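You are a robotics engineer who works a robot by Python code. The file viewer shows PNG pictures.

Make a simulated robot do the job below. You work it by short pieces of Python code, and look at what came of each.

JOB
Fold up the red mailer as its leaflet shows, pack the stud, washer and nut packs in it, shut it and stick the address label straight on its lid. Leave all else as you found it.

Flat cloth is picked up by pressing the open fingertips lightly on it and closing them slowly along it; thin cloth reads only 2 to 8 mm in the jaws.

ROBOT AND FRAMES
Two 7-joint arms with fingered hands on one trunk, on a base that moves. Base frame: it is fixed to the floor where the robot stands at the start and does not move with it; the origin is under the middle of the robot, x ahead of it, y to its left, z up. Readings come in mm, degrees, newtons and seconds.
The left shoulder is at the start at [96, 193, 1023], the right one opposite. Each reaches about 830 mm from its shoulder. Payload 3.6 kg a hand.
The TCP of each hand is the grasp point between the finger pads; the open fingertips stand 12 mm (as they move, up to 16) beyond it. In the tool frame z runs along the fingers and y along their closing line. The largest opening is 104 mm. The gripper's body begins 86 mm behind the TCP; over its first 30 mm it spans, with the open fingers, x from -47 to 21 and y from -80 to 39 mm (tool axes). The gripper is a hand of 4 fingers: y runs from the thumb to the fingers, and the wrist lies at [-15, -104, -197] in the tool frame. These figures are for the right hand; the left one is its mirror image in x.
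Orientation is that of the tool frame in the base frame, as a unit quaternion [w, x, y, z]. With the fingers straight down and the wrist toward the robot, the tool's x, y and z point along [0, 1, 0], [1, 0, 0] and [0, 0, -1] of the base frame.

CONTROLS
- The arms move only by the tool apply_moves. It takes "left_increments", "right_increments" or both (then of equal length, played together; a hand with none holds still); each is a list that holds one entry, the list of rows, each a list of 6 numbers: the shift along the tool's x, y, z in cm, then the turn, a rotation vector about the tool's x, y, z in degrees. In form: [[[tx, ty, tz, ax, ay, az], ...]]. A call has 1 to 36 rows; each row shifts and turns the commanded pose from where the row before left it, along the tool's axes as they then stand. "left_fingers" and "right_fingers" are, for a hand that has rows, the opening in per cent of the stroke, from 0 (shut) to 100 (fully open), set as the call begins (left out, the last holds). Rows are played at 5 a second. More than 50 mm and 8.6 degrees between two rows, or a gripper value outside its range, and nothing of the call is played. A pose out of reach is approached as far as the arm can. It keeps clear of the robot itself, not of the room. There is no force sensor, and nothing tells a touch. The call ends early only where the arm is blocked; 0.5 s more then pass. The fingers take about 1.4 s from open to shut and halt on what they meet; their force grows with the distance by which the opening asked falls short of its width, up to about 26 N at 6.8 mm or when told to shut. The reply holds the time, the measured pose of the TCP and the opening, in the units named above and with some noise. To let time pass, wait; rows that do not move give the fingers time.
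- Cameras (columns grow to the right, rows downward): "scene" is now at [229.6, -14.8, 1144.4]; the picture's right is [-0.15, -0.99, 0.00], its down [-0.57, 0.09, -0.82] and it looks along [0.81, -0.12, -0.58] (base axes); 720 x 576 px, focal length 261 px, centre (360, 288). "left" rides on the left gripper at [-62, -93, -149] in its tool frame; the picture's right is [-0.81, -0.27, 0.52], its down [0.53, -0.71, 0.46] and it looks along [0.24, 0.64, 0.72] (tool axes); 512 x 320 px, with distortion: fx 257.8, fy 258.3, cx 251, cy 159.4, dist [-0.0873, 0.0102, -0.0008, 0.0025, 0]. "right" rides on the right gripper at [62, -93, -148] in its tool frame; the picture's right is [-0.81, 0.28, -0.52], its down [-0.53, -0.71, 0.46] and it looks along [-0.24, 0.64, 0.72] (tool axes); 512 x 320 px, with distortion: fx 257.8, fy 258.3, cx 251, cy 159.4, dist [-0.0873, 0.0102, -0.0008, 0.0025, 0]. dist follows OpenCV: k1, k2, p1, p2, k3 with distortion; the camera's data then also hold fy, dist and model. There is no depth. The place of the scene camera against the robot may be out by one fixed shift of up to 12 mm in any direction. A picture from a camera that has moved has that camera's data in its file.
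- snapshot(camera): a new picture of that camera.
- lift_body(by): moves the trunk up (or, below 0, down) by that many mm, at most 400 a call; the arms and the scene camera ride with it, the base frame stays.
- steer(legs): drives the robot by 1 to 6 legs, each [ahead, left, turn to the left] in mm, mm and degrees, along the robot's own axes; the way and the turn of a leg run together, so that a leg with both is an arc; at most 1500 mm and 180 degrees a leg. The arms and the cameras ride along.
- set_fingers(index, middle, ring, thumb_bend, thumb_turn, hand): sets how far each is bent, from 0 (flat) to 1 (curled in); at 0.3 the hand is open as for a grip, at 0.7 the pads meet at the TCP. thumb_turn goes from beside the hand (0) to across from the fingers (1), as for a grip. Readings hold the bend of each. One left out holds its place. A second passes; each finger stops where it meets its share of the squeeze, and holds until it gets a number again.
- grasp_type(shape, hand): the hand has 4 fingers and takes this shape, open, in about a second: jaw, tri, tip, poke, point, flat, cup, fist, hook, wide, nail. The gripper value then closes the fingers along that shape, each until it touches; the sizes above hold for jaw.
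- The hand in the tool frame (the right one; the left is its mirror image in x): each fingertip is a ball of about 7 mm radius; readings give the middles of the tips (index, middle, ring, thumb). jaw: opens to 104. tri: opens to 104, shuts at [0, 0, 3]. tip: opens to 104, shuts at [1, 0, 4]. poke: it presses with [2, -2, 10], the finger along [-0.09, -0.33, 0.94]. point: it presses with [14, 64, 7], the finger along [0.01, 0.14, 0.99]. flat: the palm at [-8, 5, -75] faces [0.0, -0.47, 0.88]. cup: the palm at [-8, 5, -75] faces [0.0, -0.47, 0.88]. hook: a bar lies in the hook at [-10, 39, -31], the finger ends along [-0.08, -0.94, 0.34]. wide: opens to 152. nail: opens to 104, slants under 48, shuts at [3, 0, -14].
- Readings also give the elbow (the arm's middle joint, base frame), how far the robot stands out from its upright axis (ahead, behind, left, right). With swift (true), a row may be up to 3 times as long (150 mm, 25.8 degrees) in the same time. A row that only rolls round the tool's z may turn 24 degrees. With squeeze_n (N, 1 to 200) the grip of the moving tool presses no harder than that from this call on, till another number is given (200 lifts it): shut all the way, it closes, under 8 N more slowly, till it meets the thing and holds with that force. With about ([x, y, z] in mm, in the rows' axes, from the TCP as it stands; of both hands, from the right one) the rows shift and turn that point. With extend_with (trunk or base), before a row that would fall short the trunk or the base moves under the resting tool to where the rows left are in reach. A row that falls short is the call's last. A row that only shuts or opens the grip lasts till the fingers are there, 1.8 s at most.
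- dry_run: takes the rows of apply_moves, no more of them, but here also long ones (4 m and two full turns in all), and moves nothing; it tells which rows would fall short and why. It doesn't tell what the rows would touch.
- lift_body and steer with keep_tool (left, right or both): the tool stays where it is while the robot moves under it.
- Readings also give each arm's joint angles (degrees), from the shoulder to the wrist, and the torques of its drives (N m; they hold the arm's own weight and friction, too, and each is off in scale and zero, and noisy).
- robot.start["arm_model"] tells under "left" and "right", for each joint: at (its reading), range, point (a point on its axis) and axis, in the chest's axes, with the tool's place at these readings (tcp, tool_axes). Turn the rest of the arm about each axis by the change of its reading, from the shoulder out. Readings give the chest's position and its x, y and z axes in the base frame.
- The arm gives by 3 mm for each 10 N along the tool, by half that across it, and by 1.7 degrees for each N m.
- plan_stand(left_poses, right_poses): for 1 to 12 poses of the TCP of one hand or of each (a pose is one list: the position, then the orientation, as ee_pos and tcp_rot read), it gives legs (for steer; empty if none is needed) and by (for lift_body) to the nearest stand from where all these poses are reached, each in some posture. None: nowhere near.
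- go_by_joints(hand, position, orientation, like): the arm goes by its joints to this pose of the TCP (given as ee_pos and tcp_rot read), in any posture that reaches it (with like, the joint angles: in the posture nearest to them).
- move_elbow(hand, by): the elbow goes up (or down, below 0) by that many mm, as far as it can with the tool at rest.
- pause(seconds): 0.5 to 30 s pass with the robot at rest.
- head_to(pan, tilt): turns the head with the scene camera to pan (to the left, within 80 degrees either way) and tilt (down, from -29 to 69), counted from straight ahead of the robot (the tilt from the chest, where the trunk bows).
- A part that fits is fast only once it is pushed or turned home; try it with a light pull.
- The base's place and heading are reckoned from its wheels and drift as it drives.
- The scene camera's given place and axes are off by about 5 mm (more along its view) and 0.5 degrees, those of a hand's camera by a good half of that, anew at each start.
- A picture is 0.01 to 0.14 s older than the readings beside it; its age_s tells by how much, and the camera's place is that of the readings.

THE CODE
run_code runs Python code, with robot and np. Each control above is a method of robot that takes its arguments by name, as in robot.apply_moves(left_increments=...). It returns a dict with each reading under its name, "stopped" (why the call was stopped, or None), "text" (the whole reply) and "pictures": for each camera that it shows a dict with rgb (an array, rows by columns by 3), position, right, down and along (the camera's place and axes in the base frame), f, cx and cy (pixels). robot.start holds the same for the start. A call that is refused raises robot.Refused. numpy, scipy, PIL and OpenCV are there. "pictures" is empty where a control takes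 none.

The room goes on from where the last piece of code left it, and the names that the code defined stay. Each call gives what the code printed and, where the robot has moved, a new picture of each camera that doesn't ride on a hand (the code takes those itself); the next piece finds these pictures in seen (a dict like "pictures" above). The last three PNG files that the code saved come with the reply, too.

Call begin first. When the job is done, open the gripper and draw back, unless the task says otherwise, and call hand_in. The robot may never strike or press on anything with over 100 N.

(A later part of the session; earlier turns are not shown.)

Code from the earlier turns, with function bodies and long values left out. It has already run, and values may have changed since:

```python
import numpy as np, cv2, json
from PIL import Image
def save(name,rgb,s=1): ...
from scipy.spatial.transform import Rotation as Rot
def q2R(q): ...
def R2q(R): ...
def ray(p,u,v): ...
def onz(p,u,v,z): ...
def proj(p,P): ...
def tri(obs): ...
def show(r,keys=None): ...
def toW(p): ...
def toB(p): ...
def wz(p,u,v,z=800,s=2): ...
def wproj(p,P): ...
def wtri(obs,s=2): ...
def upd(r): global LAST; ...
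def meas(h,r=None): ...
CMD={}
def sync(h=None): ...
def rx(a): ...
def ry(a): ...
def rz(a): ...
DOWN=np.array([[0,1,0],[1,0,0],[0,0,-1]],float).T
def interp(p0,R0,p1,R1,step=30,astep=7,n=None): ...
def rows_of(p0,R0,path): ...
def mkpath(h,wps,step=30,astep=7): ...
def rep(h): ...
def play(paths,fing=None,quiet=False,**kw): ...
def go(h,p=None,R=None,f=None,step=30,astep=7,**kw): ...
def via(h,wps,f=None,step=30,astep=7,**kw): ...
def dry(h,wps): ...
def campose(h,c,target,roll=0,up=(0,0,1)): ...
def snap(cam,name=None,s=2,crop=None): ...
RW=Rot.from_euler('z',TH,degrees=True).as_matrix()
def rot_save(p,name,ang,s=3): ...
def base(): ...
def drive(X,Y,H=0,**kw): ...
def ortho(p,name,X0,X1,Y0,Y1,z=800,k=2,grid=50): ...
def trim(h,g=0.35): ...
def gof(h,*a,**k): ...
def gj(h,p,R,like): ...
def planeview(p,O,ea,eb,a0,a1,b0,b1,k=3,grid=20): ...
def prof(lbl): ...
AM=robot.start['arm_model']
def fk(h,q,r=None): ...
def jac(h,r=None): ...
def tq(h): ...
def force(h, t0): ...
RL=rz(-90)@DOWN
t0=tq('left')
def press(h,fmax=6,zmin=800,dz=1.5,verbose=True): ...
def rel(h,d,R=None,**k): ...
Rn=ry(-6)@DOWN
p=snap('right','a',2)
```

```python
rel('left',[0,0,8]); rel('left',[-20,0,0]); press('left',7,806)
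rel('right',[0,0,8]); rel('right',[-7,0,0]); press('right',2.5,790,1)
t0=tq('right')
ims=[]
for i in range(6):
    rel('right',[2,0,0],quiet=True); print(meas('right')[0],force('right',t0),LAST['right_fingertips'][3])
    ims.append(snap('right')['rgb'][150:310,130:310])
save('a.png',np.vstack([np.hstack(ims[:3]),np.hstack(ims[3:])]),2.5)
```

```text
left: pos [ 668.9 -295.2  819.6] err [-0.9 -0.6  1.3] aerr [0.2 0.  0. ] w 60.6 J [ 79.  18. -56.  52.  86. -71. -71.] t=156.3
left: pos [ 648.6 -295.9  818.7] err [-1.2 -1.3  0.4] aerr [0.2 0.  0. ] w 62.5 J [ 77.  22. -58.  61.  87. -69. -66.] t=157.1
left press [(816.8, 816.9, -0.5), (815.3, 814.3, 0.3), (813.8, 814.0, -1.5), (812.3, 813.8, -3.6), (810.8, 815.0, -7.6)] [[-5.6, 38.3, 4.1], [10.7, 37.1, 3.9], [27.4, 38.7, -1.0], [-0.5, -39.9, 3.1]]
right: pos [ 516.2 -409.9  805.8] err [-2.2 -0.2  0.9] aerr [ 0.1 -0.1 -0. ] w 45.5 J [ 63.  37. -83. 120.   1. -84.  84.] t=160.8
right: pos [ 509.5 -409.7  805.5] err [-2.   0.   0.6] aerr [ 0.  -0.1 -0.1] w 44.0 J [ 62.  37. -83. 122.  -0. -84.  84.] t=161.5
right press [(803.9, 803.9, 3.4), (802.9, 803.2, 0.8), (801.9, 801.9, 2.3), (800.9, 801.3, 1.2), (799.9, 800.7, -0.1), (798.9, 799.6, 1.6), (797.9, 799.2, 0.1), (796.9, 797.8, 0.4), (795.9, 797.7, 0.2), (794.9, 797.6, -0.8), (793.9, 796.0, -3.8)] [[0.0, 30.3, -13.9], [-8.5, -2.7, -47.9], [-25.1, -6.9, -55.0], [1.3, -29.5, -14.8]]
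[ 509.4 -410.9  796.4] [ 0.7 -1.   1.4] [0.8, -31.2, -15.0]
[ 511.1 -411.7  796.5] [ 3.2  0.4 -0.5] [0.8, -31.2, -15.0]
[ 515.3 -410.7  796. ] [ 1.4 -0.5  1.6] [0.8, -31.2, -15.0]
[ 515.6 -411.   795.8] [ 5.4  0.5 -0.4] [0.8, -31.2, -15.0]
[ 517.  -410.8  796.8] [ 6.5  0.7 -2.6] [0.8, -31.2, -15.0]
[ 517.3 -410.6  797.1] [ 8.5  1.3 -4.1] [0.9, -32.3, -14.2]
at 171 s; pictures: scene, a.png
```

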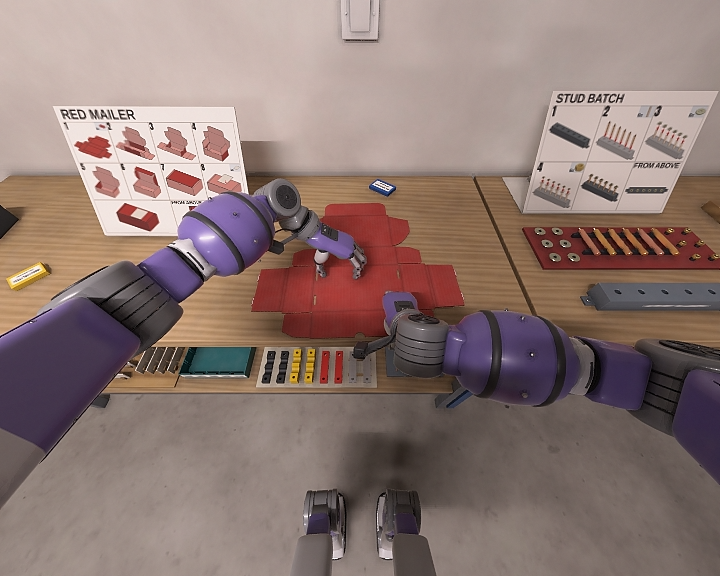

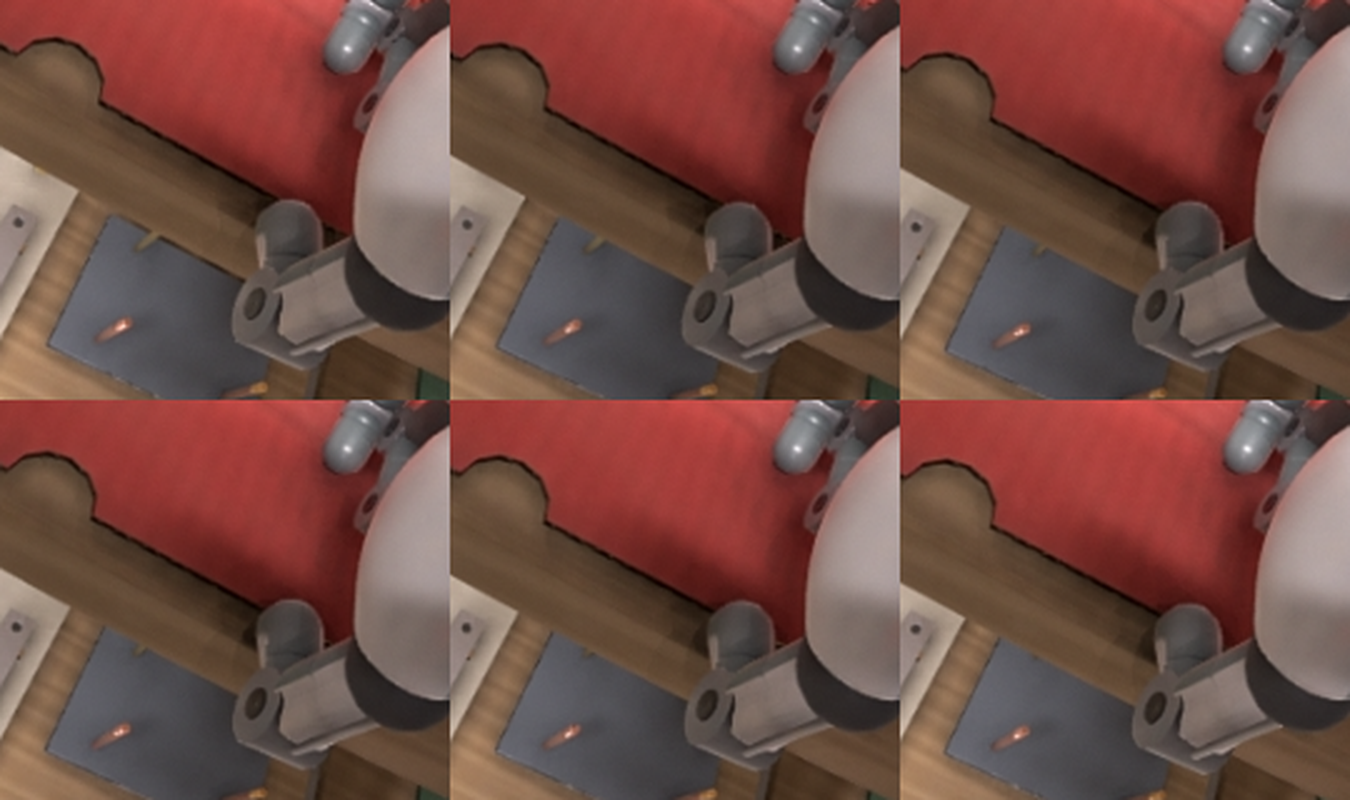

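```python
ims=[]
for i in range(6):
    rel('right',[0,0,3],quiet=True); print(meas('right')[0],force('right',t0),LAST['right_fingertips'][3])
    ims.append(snap('right')['rgb'][150:310,130:310])
save('a.png',np.vstack([np.hstack(ims[:3]),np.hstack(ims[3:])]),2.5)
```

```text
[ 520.  -410.7  796.6] [2.1 0.3 5.3] [0.8, -31.2, -15.0]
[ 520.  -411.1  800.2] [3.  0.6 5.3] [2.4, -30.7, -13.8]
[ 522.7 -409.9  803.8] [-0.3 -0.9  6. ] [0.7, -29.4, -15.4]
[ 520.4 -410.3  807.9] [ 0.2 -0.   5. ] [0.7, -29.4, -15.4]
[ 522.4 -410.9  810.8] [ 0.  -0.6  5.7] [0.7, -29.4, -15.4]
[ 521.3 -410.2  812.7] [ 0.3 -0.3  4.7] [0.7, -29.4, -15.4]
at 175 s; pictures: scene, a.png
```

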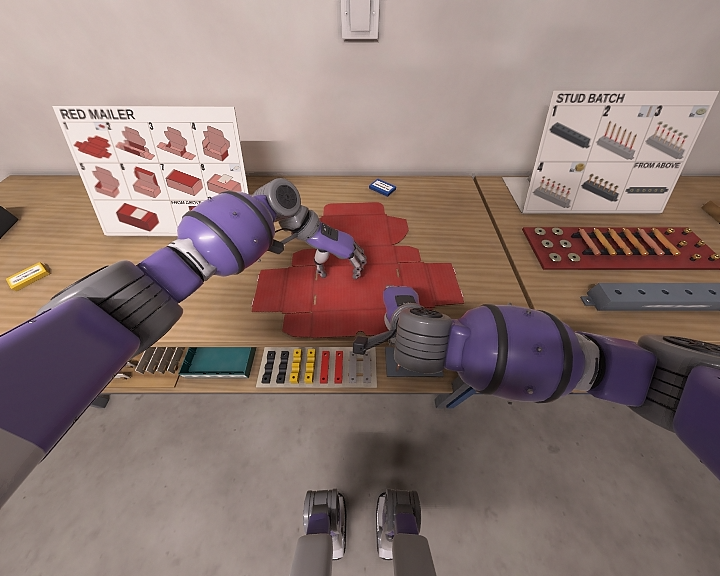

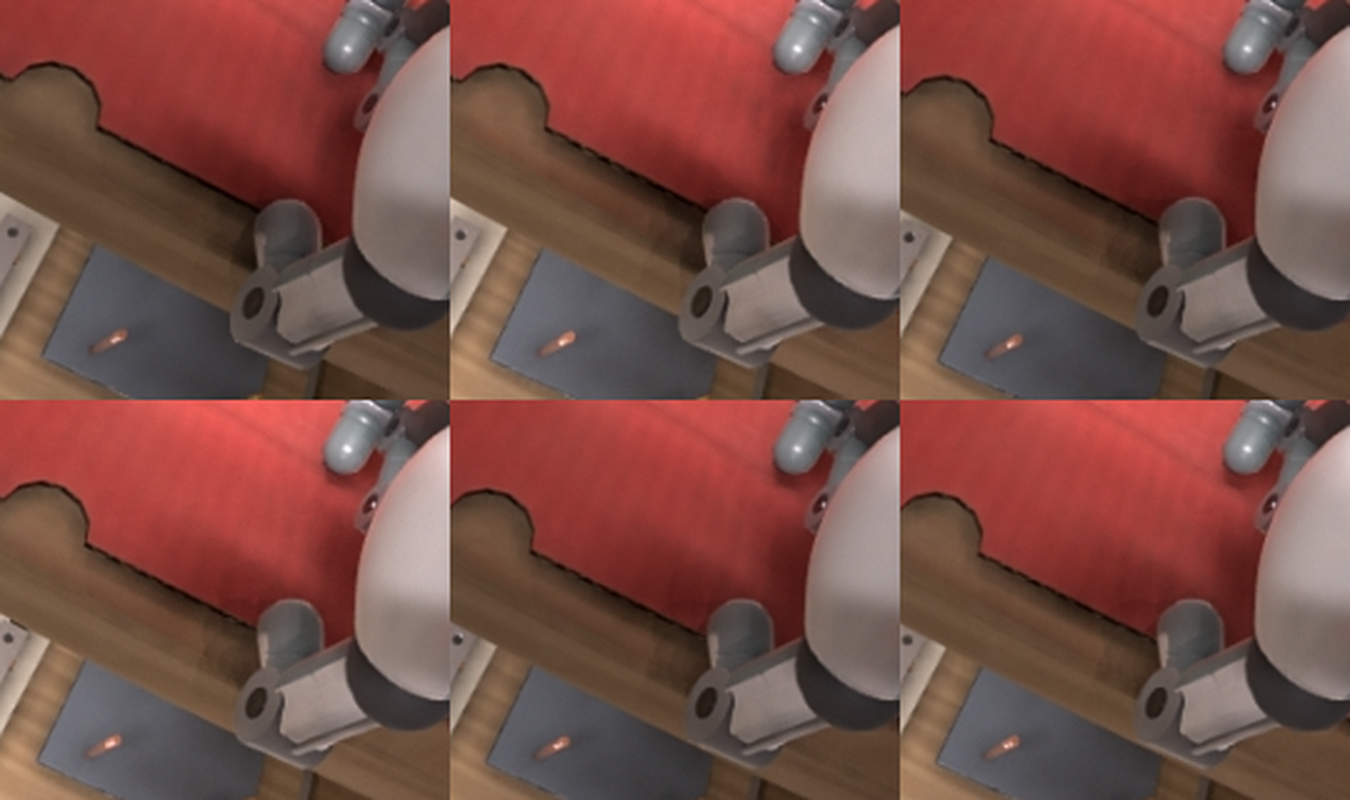

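```python
pr=snap('right','a',2); ps=snap('scene','b',4,[240,190,480,350]); pl=snap('left','c',2)
```

```text
at 175 s; pictures: a.png, b.png, c.png
```

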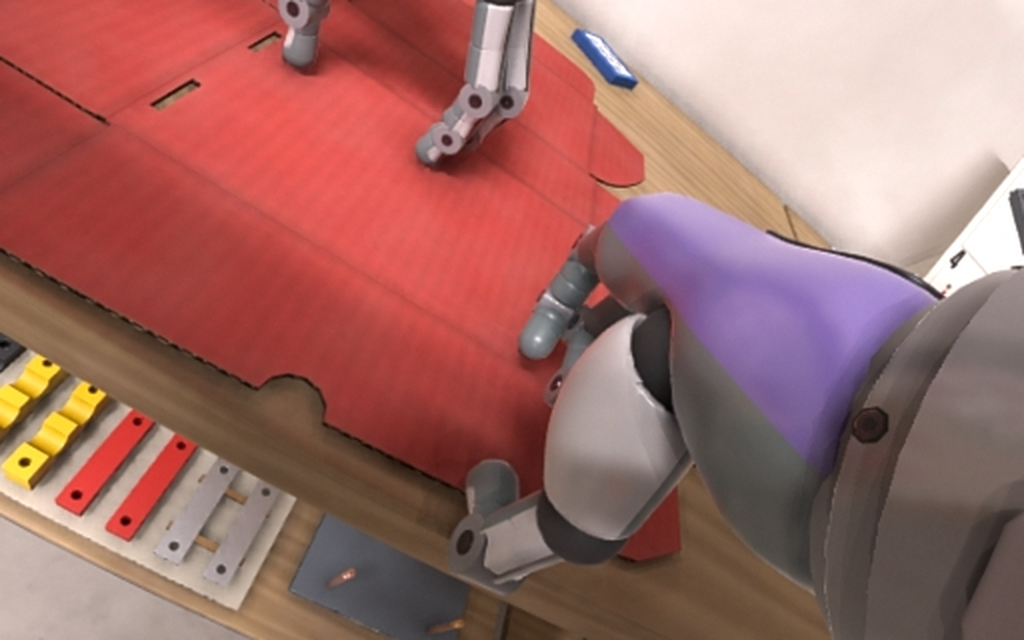

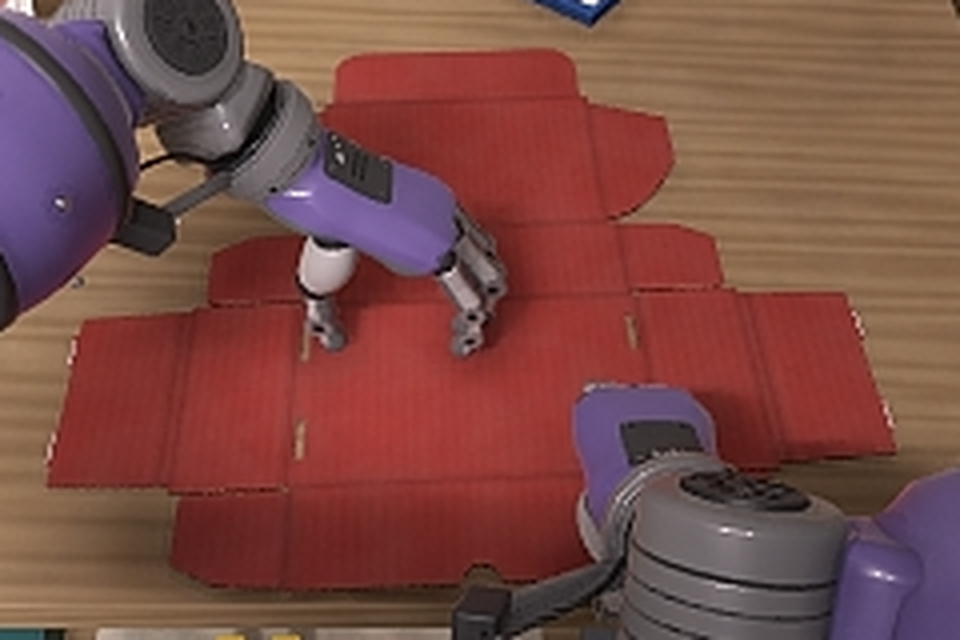

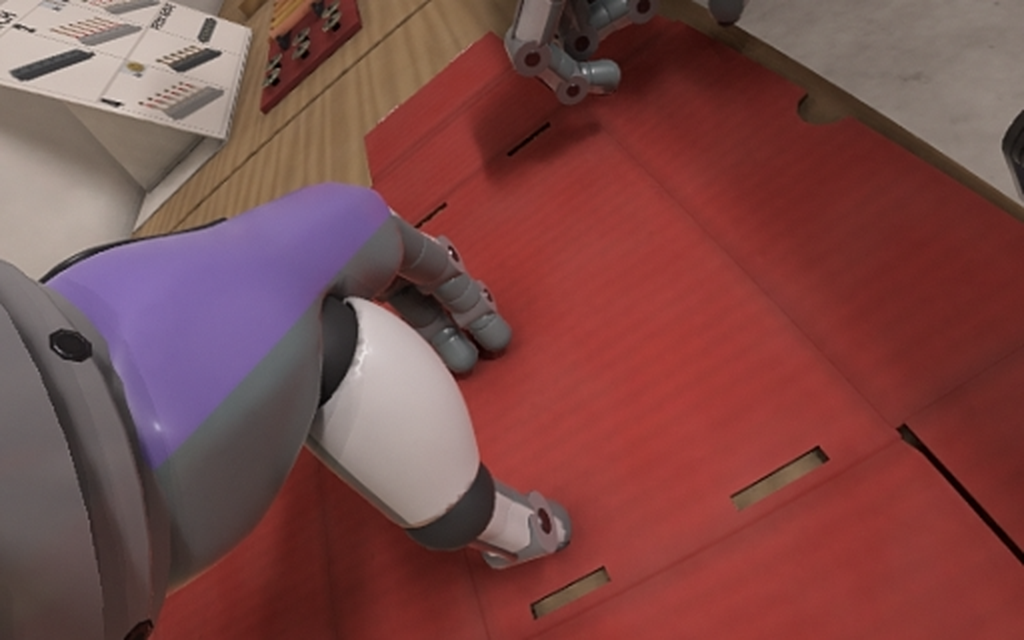

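```python
print(wtri([(pr,326,424),(pl,808,93)]), wtri([(pr,258,386),(pl,853,117)]))
print('slot',wtri([(pr,175,94),(pl,779,478)]),'corner',wtri([(pr,107,122),(pl,900,428)]))
print(meas('right')[0]+meas('right')[1]@np.array(LAST['right_fingertips'][3]))
```

```text
(array([ 492.5, -359.7,  802.8]), array([1., 1.])) (array([ 491.5, -336.5,  803.9]), array([1.4, 1.4]))
slot (array([ 584. , -242.3,  800.3]), array([1., 1.])) corner (array([ 550.6, -239.3,  801. ]), array([1.4, 1.4]))
[ 490.4 -409.5  824.8]
at 175 s; pictures: none, as the robot has not moved
```

```python
rel('right',[-10,0,40]); rel('left',[0,0,40]); 
gof('left',[600,-100,1000],rz(-45)@DOWN)
gof('right',[520,-450,1100],rz(45)@DOWN)
R=ry(12)@rx(30)@rz(90)@DOWN
print(dry('right',[([480,-380,1260],R),([400,-350,1310],R)]))
gof('right',[480,-380,1260],R)
upd(robot.head_to(pan=0,tilt=0))
print(toW(snap('scene')['position']))
```

```text
right: pos [ 510.1 -410.6  854. ] err [-3.3 -0.9  2.1] aerr [ 0.2 -0.2  0.1] w 44.9 J [ 67.  38. -81. 128.   6. -91.  83.] t=175.8
left: pos [ 649.5 -296.1  849.3] err [-0.3 -1.4 -1.5] aerr [ 0.3 -0.1  0.1] w 61.4 J [ 78.  23. -58.  65.  87. -71. -62.] t=176.5
left: pos [597.8 -99.1 999. ] err [-2.2  0.9 -1. ] aerr [-0.1 -0.4 -0. ] w 61.4 J [ 73.  65. -43. 107.  84. -66. -12.] t=178.7
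right: pos [ 517.  -455.  1098.9] err [-3.  -5.  -1.1] aerr [ 0.3 -0.  -0.1] w 44.9 J [101.  56. -58. 130.  82. -78.  27.] t=181.0
every row is in reach
right fingertips at the last pose, as now bent (base frame): [[513.0, -93.0, 1337.0], [546.0, -126.0, 1347.0], [564.0, -125.0, 1348.0], [534.0, -142.0, 1309.0]]
right: pos [ 479.7 -380.7 1260.5] err [-0.3 -0.7  0.5] aerr [-0.1 -0.   0.4] w 44.9 J [ 98.  43. -38. 109. 125. -72. -12.] t=183.0
[ 280.8 -349.9 1412.4]
at 185 s; pictures: scene
```

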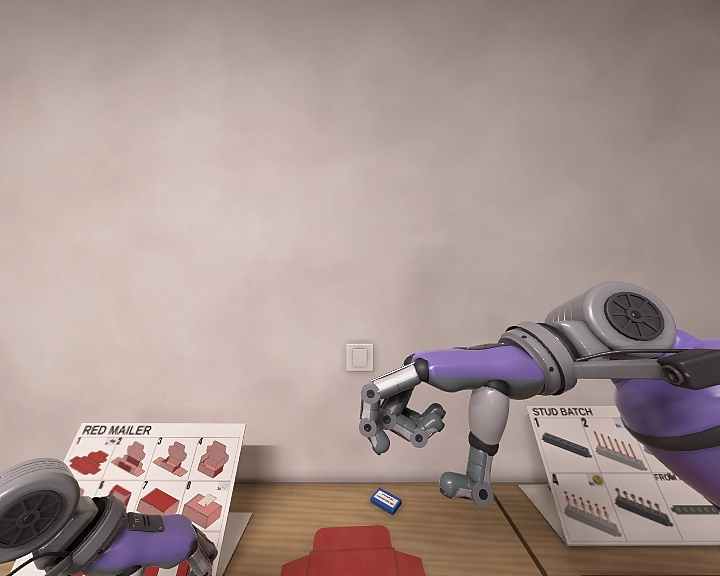

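```python
print(dry('right',[([395,-350,1375],R)]))
gof('right',[395,-350,1375],R,step=20)
p=snap('scene'); O,Rm=CMD['right']
im=planeview(p,O,-Rm[:,1],Rm[:,2],-60,70,-50,10,k=10,grid=10)
Image.fromarray(im).save('a.png'); print(LAST['right_fingertips'])
```

```text
every row is in reach
right fingertips at the last pose, as now bent (base frame): [[509.0, -95.0, 1402.0], [541.0, -128.0, 1412.0], [560.0, -127.0, 1413.0], [529.0, -144.0, 1373.0]]
right: pos [ 392.9 -349.8 1375.2] err [-2.1  0.2  0.2] aerr [-0.2 -0.   0.1] w 44.9 J [118.  38. -37. 112. 127. -71.  10.] t=186.6
[[0.0, 30.3, -13.9], [-8.5, -2.7, -47.9], [-25.1, -6.9, -55.0], [0.7, -29.4, -15.4]]
at 187 s; pictures: scene, a.png
```

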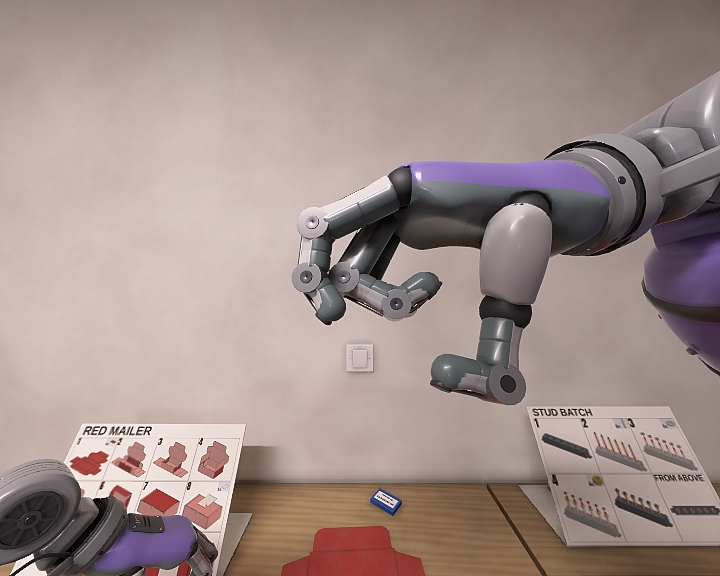

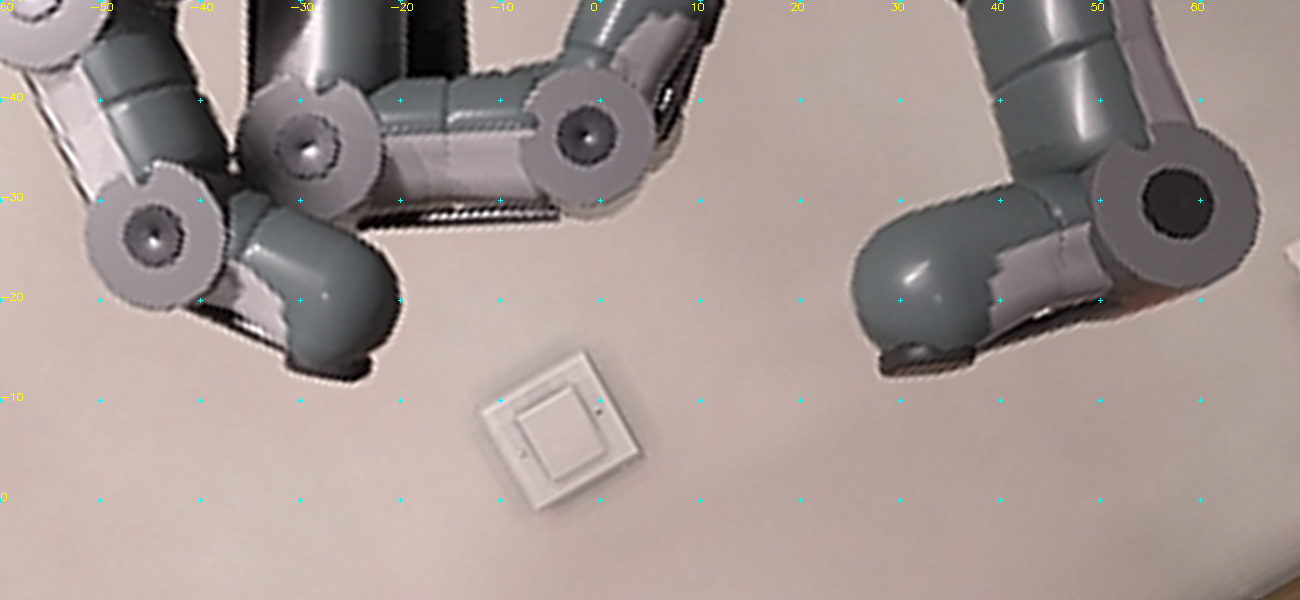

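```python
gof('right',[480,-400,1260],R); gof('right',[520,-560,1080],rz(10)@DOWN)
upd(robot.head_to(pan=0,tilt=55))
r=upd(robot.grasp_type(shape='wide',hand='left')); print(r['left_fingertips'])
RL=rx(-1.5)@rz(-90)@DOWN
gof('left',[615,-340,900],RL); gof('left',[615,-340,820]); gof('left',[615,-340,806])
tips=lambda h:np.array([CMD[h][0]+CMD[h][1]@np.array(t) for t in LAST[h+'_fingertips']])
print(tips('left'))
press('left',6,785)
rel('left',[-35,0,0],rz(-2.5)@CMD['left'][1],step=4)
print(LAST['left_fingertips'])
p=snap('scene'); ortho(p,'a',420,980,-620,-60,z=802,k=1.6)
```

```text
right: pos [ 478.2 -399.8 1260.3] err [-1.8  0.2  0.3] aerr [ 0.1  0.2 -0.1] w 44.9 J [ 97.  46. -36. 109. 127. -73. -14.] t=188.4
right: pos [ 519.1 -557.1 1079. ] err [-0.9  2.9 -1. ] aerr [-0.1 -0.3 -0.1] w 44.9 J [ 91.  71. -52. 138.  68. -84.  53.] t=191.2
[[-6.0, 80.8, -13.1], [11.5, 79.1, -11.5], [27.5, 80.3, -13.5], [0.5, -81.6, -12.9]]
left: pos [ 614.2 -341.6  901.2] err [-0.8 -1.6  1.2] aerr [-0.1 -0.1 -0.2] w 151.8 J [ 80.  25. -58.  82.  85. -72. -47.] t=196.0
left: pos [ 617.  -342.4  818.4] err [ 2.  -2.4 -1.6] aerr [-0.1 -0.2  0.1] w 151.8 J [ 74.  22. -60.  71.  84. -65. -58.] t=197.1
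left: pos [ 615.  -340.2  806.6] err [-0.  -0.2  0.6] aerr [-0.1 -0.2  0.2] w 151.8 J [ 73.  22. -60.  70.  84. -64. -59.] t=197.6
[[ 608.8 -421.5  822.8]
 [ 626.3 -422.6  820.4]
 [ 642.7 -422.3  825.1]
 [ 615.3 -255.7  820.3]]
left press [(804.7, 805.3, 0.4), (803.2, 803.2, -1.0), (801.7, 800.7, -1.4), (800.2, 799.5, -0.6), (798.7, 797.7, -0.5), (797.2, 795.5, 0.1), (795.7, 795.2, -1.6), (794.2, 795.1, -3.8), (792.7, 794.7, -4.2), (791.2, 794.5, -5.5), (789.7, 794.2, -9.8)] [[-6.1, 81.8, -14.4], [10.7, 83.2, -13.8], [27.8, 82.7, -16.6], [0.2, -83.7, -15.6]]
left: pos [ 582.  -339.8  794.4] err [2.  0.3 4.7] aerr [ 0.6  0.  -0.1] w 152.2 J [ 69.  25. -61.  77.  81. -64. -57.] t=205.6
[[-6.1, 81.8, -14.4], [10.7, 83.8, -13.0], [27.8, 82.7, -16.6], [-0.5, -83.2, -16.3]]
at 206 s; pictures: scene, a.png
```

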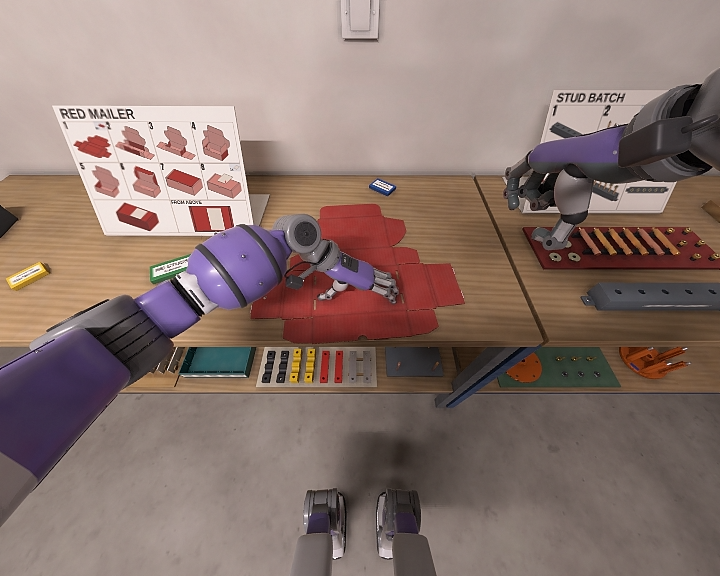

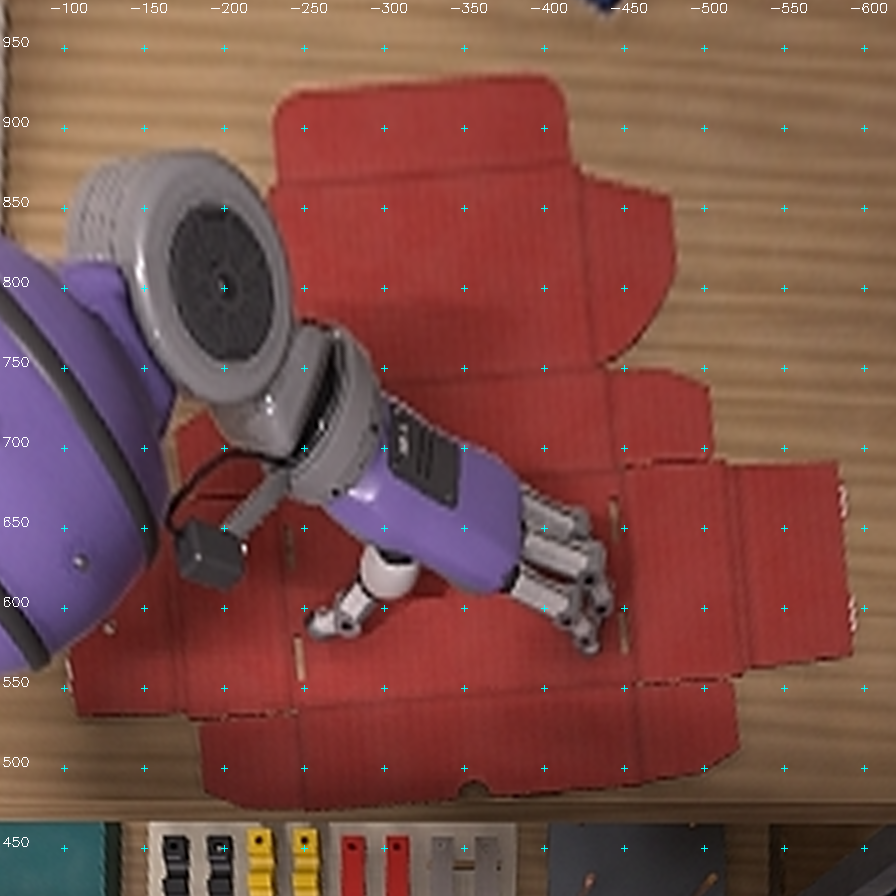

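```python
rel('left',[0,0,30])
r=upd(robot.set_fingers(index=0,middle=0,ring=0,hand='left')); print(r['left_fingertips'],r['left_bend'])
ft=np.array(r['left_fingertips']); 
ang=np.degrees(np.arctan2(ft[3,2]-ft[:3,2].max(),ft[1,1]-ft[3,1])); print(ang)
RL=rz(4)@rx(ang)@rz(-90)@DOWN
CMDsave=CMD['left']
gof('left',[625,-335,825],RL); print(tips('left'))
```

```text
left: pos [ 578.8 -337.5  820.1] err [-1.2  2.6  0.4] aerr [0.3 0.1 0. ] w 152.1 J [ 70.  26. -60.  82.  82. -66. -54.] t=206.3
[[-12.6, 96.2, -25.0], [11.0, 90.7, -9.4], [32.0, 94.1, -19.8], [-0.2, -84.0, -14.8]] [0.0, 0.11, 0.04, 0.0, 1.0]
-1.770456378843415
left: pos [ 626.6 -334.7  824.8] err [ 1.6  0.3 -0.2] aerr [ 0.2  0.1 -0.2] w 165.5 J [ 74.  23. -60.  72.  83. -64. -54.] t=208.6
[[ 619.5 -431.   852.8]
 [ 643.6 -437.8  845.8]
 [ 665.5 -430.3  851.8]
 [ 619.6 -250.7  837.3]]
at 209 s; pictures: scene
```

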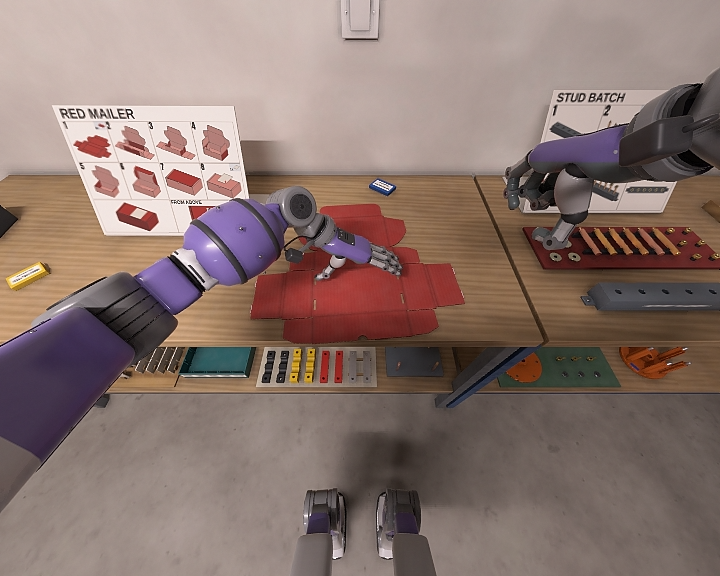

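```python
upd(robot.pause(seconds=0.5)); print(LAST['left_fingertips'])
t=tips('left'); a=np.degrees(np.arctan2(t[1,2]-t[3,2],t[3,1]-t[1,1])); print(a)
gof('left',[612,-333,812],rx(a)@CMD['left'][1]); print(tips('left'))
gof('left',[612,-333,800])
press('left',6,778)
rel('left',[-28,0,0],rz(-4)@CMD['left'][1],step=4)
print(LAST['left_fingertips'])
p=snap('scene'); ortho(p,'a',420,980,-620,-60,z=802,k=1.6)
```

```text
[[-12.6, 96.2, -25.0], [11.2, 105.6, -19.2], [33.3, 98.6, -24.0], [-0.2, -84.0, -14.8]]
3.0317728639023938
left: pos [ 611.1 -332.6  811.9] err [-0.9  0.4 -0.1] aerr [-0.   0.1 -0.1] w 165.5 J [ 73.  24. -62.  75.  79. -64. -50.] t=209.7
[[ 605.6 -430.2  834.7]
 [ 630.  -437.9  828.7]
 [ 651.6 -429.5  833.7]
 [ 605.8 -249.4  828.7]]
left: pos [ 610.8 -331.4  800.6] err [-1.2  1.6  0.6] aerr [-0.1  0.1 -0.1] w 165.5 J [ 72.  23. -62.  74.  79. -63. -52.] t=210.4
left press [(798.7, 800.2, -0.4), (797.2, 796.6, -0.3), (795.7, 796.3, -0.3), (794.2, 794.2, -0.7), (792.7, 793.1, -0.9), (791.2, 793.3, -1.4), (789.7, 791.7, -4.5), (788.2, 791.1, -4.5), (786.7, 790.8, -5.0), (785.2, 791.3, -9.5)] [[-12.6, 96.2, -25.0], [11.1, 105.7, -18.6], [33.3, 98.6, -24.0], [-0.6, -84.1, -15.9]]
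left: pos [ 586.8 -333.7  791.7] err [ 3.2 -1.2  6.5] aerr [-0.5 -0.5  0.7] w 166.1 J [ 70.  25. -62.  78.  79. -62. -53.] t=217.9
[[-12.6, 96.2, -25.0], [14.5, 103.5, -17.0], [33.3, 98.6, -24.0], [2.4, -83.1, -16.0]]
at 218 s; pictures: scene, a.png
```

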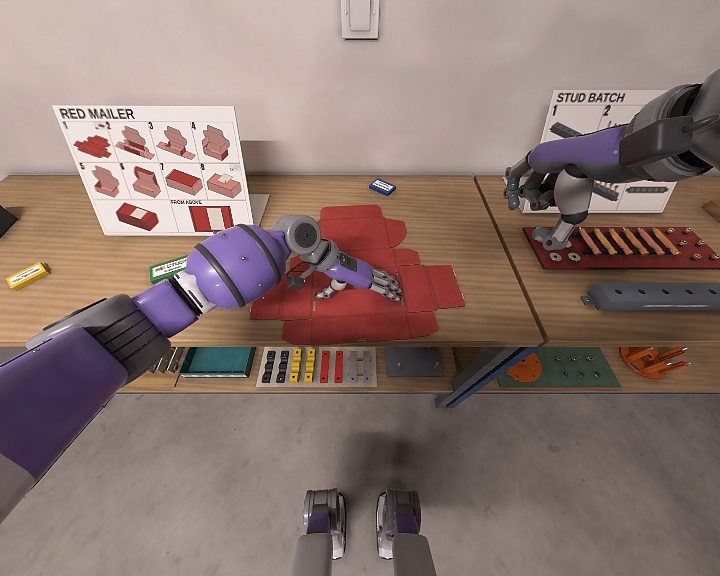

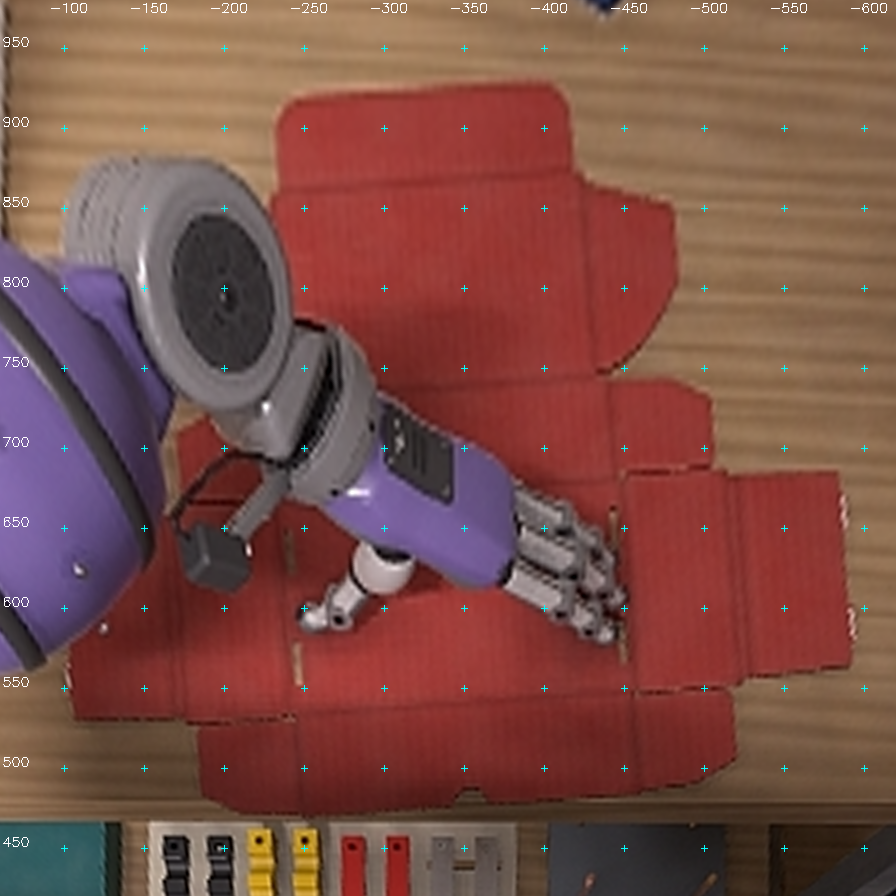

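```python
rel('left',[0,0,60]); gof('left',[620,-200,950],rz(-30)@DOWN)
upd(robot.grasp_type(shape='poke',hand='left')); upd(robot.grasp_type(shape='poke',hand='right'))
def go2(pl,Rl,pr,Rr,fl=None,fr=None,step=30,astep=7,tr=False,**kw):
    a=mkpath('left',[(pl,Rl)],step,astep); b=mkpath('right',[(pr,Rr)],step,astep); n=max(len(a),len(b))
    a=interp(*CMD['left'],a[-1][0],a[-1][1],n=n); b=interp(*CMD['right'],b[-1][0],b[-1][1],n=n)
    ok=play({'left':a,'right':b},{'left':fl,'right':fr},**kw)
    if ok and tr: trim('left');trim('right')
    return ok
go2([685,-130,900],DOWN,[705,-555,900],DOWN,tr=True)
go2([685,-130,830],DOWN,[705,-555,830],DOWN,tr=True)
pl=snap('left');pr=snap('right');p=snap('scene')
Image.fromarray(np.hstack([ortho(pl,None,500,760,-340,-60,z=802,k=2,grid=20),ortho(pr,None,500,760,-620,-340,z=802,k=2,grid=20)])).save('a.png')
```

```text
left: pos [ 582.9 -332.6  847.4] err [-0.7 -0.2  2.2] aerr [ 0.3 -0.2  0. ] w 165.7 J [ 74.  28. -62.  86.  80. -67. -46.] t=218.8
left: pos [ 618.  -197.3  949.8] err [-2.   2.7 -0.2] aerr [-0.1  0.2  0.3] w 165.7 J [ 71.  49. -49. 112.  55. -70.  21.] t=221.0
left: pos [ 685.8 -131.3  900.4] err [ 0.8 -1.3  0.4] aerr [-0.   0.3 -0.4] w 0.0 J [ 69.  44. -48.  96.  37. -71.  40.] t=226.5
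right: pos [ 703.4 -556.3  901.3] err [-1.6 -1.3  1.3] aerr [0.1 0.1 0.1] w 0.0 J [ 82.  45. -66.  92.  42. -64.  48.] t=226.5
left: pos [ 686.1 -130.2  832.6] err [ 1.1 -0.2  2.6] aerr [0.1 0.2 0. ] w 0.0 J [ 64.  42. -51.  90.  32. -62.  41.] t=227.6
right: pos [ 704.8 -555.1  828.9] err [-0.2 -0.1 -1.1] aerr [ 0.2 -0.   0.1] w 0.0 J [ 77.  42. -70.  85.  37. -55.  50.] t=227.6
at 228 s; pictures: scene, a.png
```

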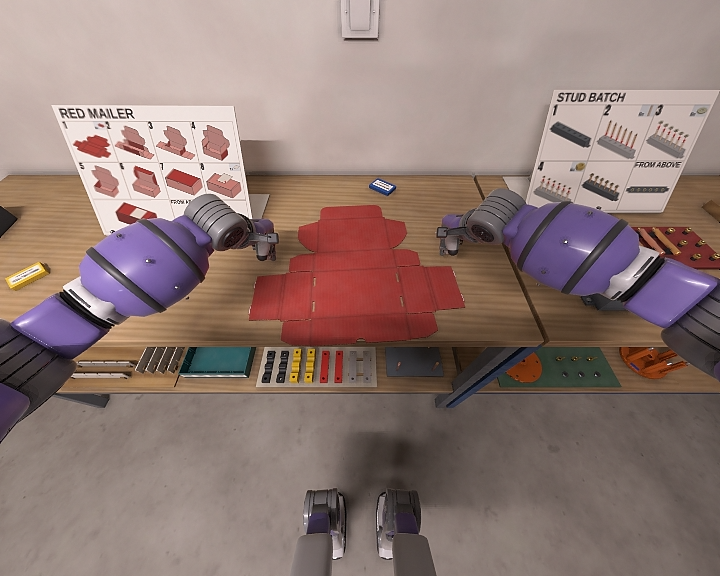

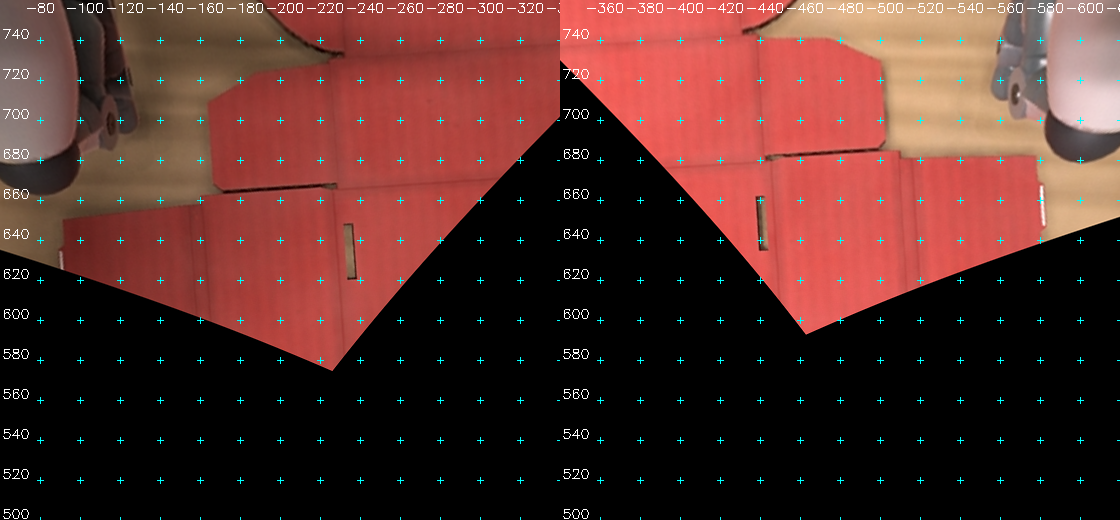

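```python
go2([675,-128,818],None,[700,-550,818],None,tr=True)
press('left',2,806,1); press('right',2,806,1)
zl=CMD['left'][0][2]; zr=CMD['right'][0][2]
go2([660,-128,zl],None,[660,-550,zr],None,step=4)
go2([640,-128,zl],None,[640,-550,zr],None,step=4)
p=snap('scene'); ortho(p,'a',400,960,-620,-60,z=802,k=1.6)
```

```text
left: pos [ 675.8 -127.1  818.7] err [0.8 0.9 0.7] aerr [ 0.  -0.2  0.1] w 0.0 J [ 62.  43. -51.  91.  31. -60.  43.] t=228.1
right: pos [ 699.1 -551.1  819.3] err [-0.9 -1.1  1.3] aerr [ 0.1 -0.3 -0. ] w 0.0 J [ 76.  42. -70.  85.  35. -55.  51.] t=228.1
left press [(817.2, 817.9, -2.3)] [[-2.1, -0.9, 2.6], [9.0, -4.3, -47.6], [25.7, -6.8, -54.7], [-6.1, -2.8, -40.7]]
right press [(817.5, 819.1, -0.6), (816.5, 816.6, -1.3), (815.5, 816.3, -1.2), (814.5, 815.0, -0.2), (813.5, 812.5, 0.5), (812.5, 811.8, -0.4), (811.5, 811.0, -0.1), (810.5, 811.2, 0.3), (809.5, 810.9, -1.1), (808.5, 810.7, -4.4)] [[2.5, 0.6, 3.2], [-8.9, -3.5, -46.9], [-25.1, -6.4, -56.4], [6.2, -2.5, -40.5]]
left: pos [ 659.8 -128.5  816.7] err [-0.2 -0.5 -0.5] aerr [-0.1 -0.   0.1] w 0.0 J [ 60.  44. -51.  95.  29. -61.  45.] t=235.9
right: pos [ 660.8 -550.8  811. ] err [ 0.8 -0.8  2.5] aerr [ 0.1 -0.3 -0. ] w 0.0 J [ 71.  46. -69.  94.  30. -57.  56.] t=235.9
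left: pos [ 638.5 -129.7  817.9] err [-1.5 -1.7  0.7] aerr [-0.1 -0.   0.1] w 0.0 J [ 57.  47. -50. 100.  28. -62.  47.] t=237.4
right: pos [ 642.  -551.3  810.9] err [ 2.  -1.3  2.4] aerr [ 0.2 -0.2  0.1] w 0.0 J [ 69.  48. -68.  99.  28. -58.  59.] t=237.4
at 237 s; pictures: scene, a.png
```

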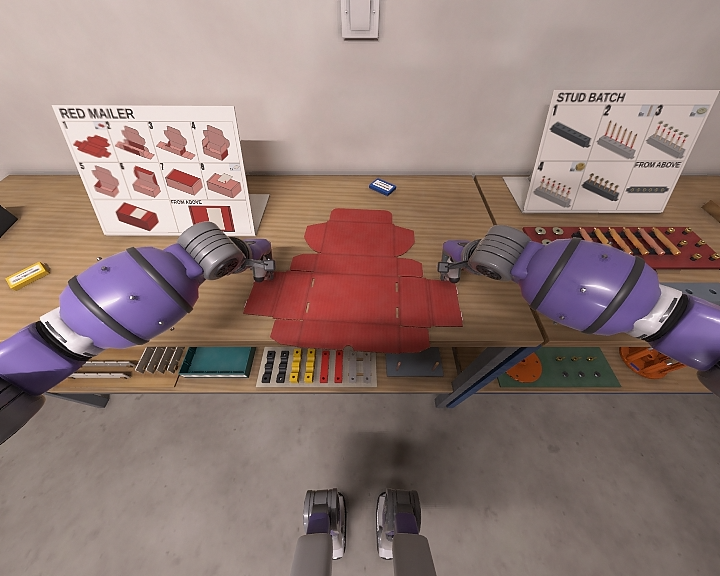

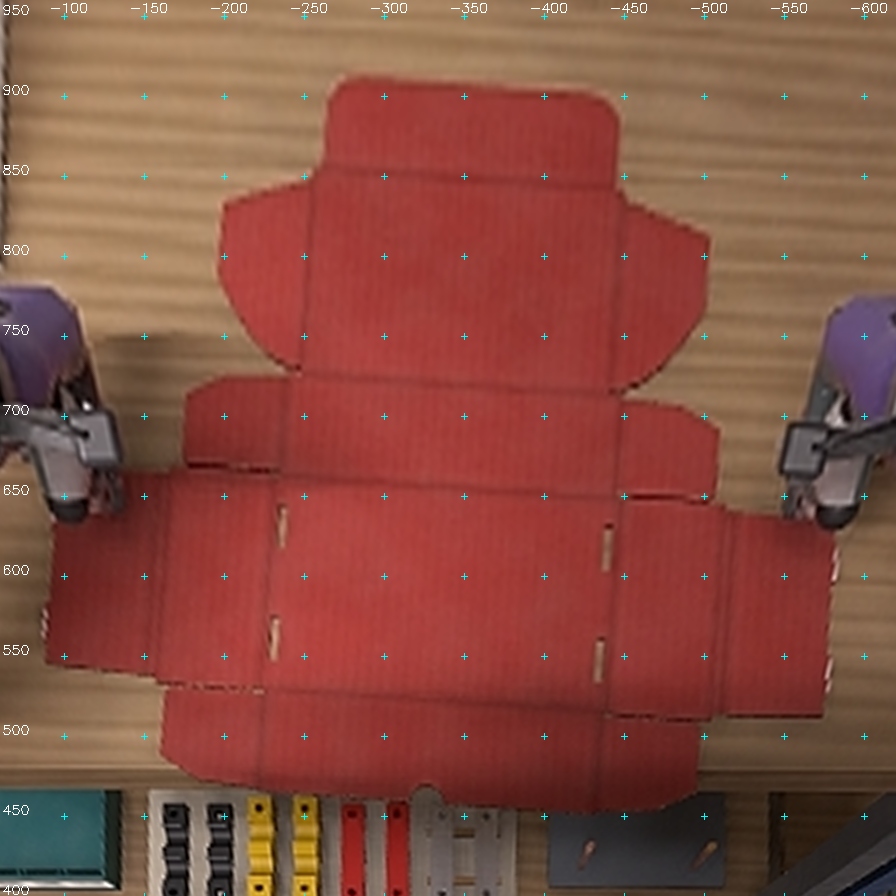

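```python
go('left',[682,-128,818]); go('left',[682,-128,814]); press('left',3.5,806,1)
rel('left',[-42,0,0],step=4)
p=snap('scene'); ortho(p,'a',400,960,-620,-60,z=802,k=1.6)
```

```text
left: pos [ 679.6 -129.2  817.9] err [-2.4 -1.2 -0.1] aerr [-0.1  0.2 -0.1] w 0.0 J [ 62.  41. -50.  89.  31. -60.  41.] t=238.3
left: pos [ 682.5 -128.5  814.8] err [ 0.5 -0.5  0.8] aerr [-0.1 -0.   0.1] w 0.0 J [ 62.  41. -50.  89.  30. -60.  41.] t=239.0
left press [(813.0, 812.8, -0.8), (812.0, 812.1, -1.0), (811.0, 810.4, -1.4), (810.0, 810.6, -4.6)] [[-3.9, -0.7, 3.0], [9.0, -4.3, -47.6], [25.7, -6.8, -54.7], [-6.1, -2.8, -40.7]]
left: pos [ 641.  -127.5  810.9] err [1.  0.5 0.9] aerr [-0.1  0.1  0.1] w 0.0 J [ 57.  46. -51.  99.  28. -61.  47.] t=243.9
at 244 s; pictures: scene, a.png
```

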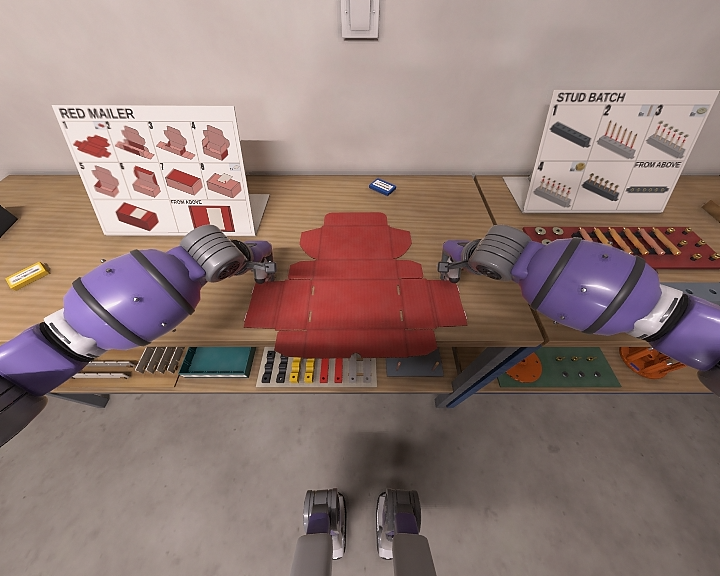

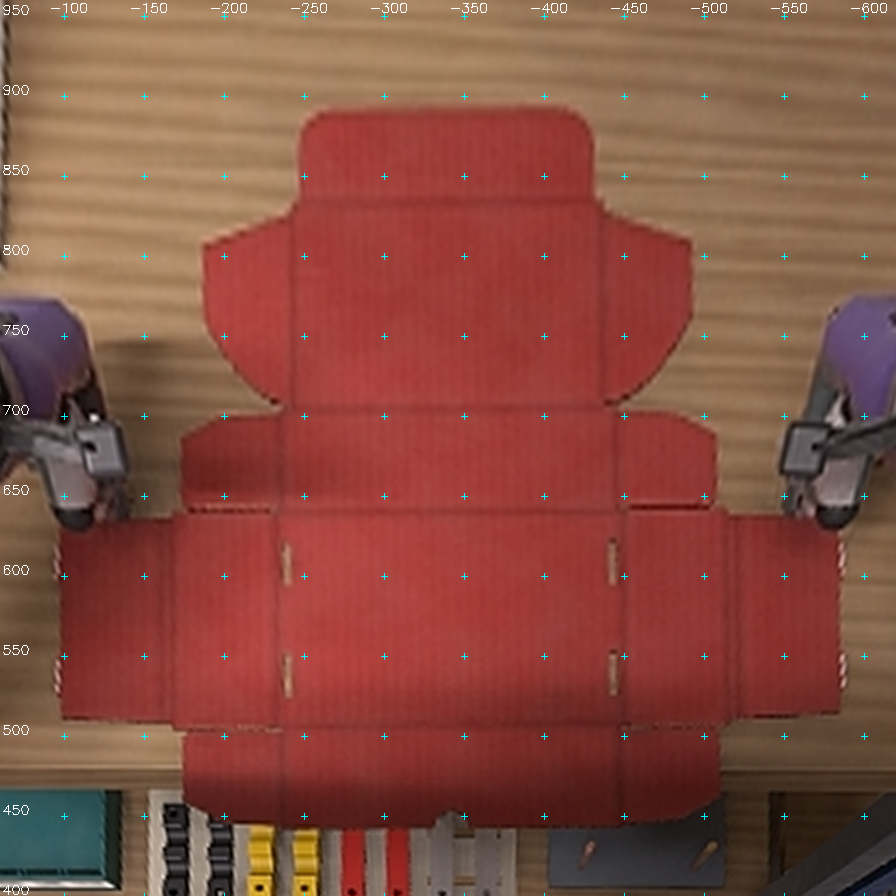

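```python
go2([650,-128,900],None,[650,-550,900],None,tr=True)
upd(robot.grasp_type(shape='jaw',hand='left')); upd(robot.grasp_type(shape='nail',hand='right'))
RL=rz(-90)@DOWN
go2([600,-295,880],RL,[520,-480,930],ry(-25)@DOWN,fl=60,fr=44,tr=True)
gof('left',[600,-295,830]); gof('left',[600,-295,818]); press('left',7,806)
TH_N=np.array([1,-30,-15.])
Rn=ry(-25)@DOWN
def tcp_for(c,R,off): return np.array(c,float)-R@np.array(off,float)
print(dry('right',[(tcp_for([415,-410,850],Rn,TH_N),Rn),(tcp_for([415,-410,785],Rn,TH_N),Rn),(tcp_for([456,-410,785],Rn,TH_N),Rn)]))
```

```text
left: pos [ 650.5 -126.3  900.4] err [0.5 1.7 0.4] aerr [-0.   0.1  0.1] w 0.0 J [ 64.  48. -47. 106.  36. -72.  44.] t=245.2
right: pos [ 649.9 -550.4  900.8] err [-0.1 -0.4  0.8] aerr [ 0.  -0.1 -0. ] w 0.0 J [ 77.  51. -65. 106.  38. -68.  55.] t=245.2
left: pos [ 602.2 -297.4  878.9] err [ 2.2 -2.4 -1.1] aerr [ 0.3 -0.3 -0.1] w 62.2 J [ 77.  32. -59.  85.  86. -71. -50.] t=250.4
right: pos [ 521.5 -481.3  930.4] err [ 1.5 -1.3  0.4] aerr [-0.   0.3 -0.4] w 44.5 J [ 59.  54. -74. 143. -13. -86.  81.] t=250.4
left: pos [ 599.3 -295.2  828.1] err [-0.7 -0.2 -1.9] aerr [-0.1 -0.   0. ] w 62.2 J [ 73.  31. -61.  80.  86. -66. -56.] t=251.3
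left: pos [ 598.3 -295.9  817.7] err [-1.7 -0.9 -0.3] aerr [ 0.  -0.  -0.1] w 62.2 J [ 72.  30. -61.  79.  85. -65. -57.] t=251.8
left press [(816.4, 817.8, -1.3), (814.9, 815.2, -0.9), (813.4, 814.6, -1.8), (811.9, 814.6, -4.1), (810.4, 814.8, -8.4)] [[-5.9, 38.0, 4.4], [11.1, 37.7, 2.8], [26.7, 39.2, 0.2], [0.2, -38.8, 2.0]]
every row is in reach
right fingertips at the last pose, as now bent (base frame): [[646.0, -108.0, 809.0], [612.0, -139.0, 825.0], [614.0, -156.0, 831.0], [599.0, -135.0, 784.0]]
at 254 s; pictures: scene
```

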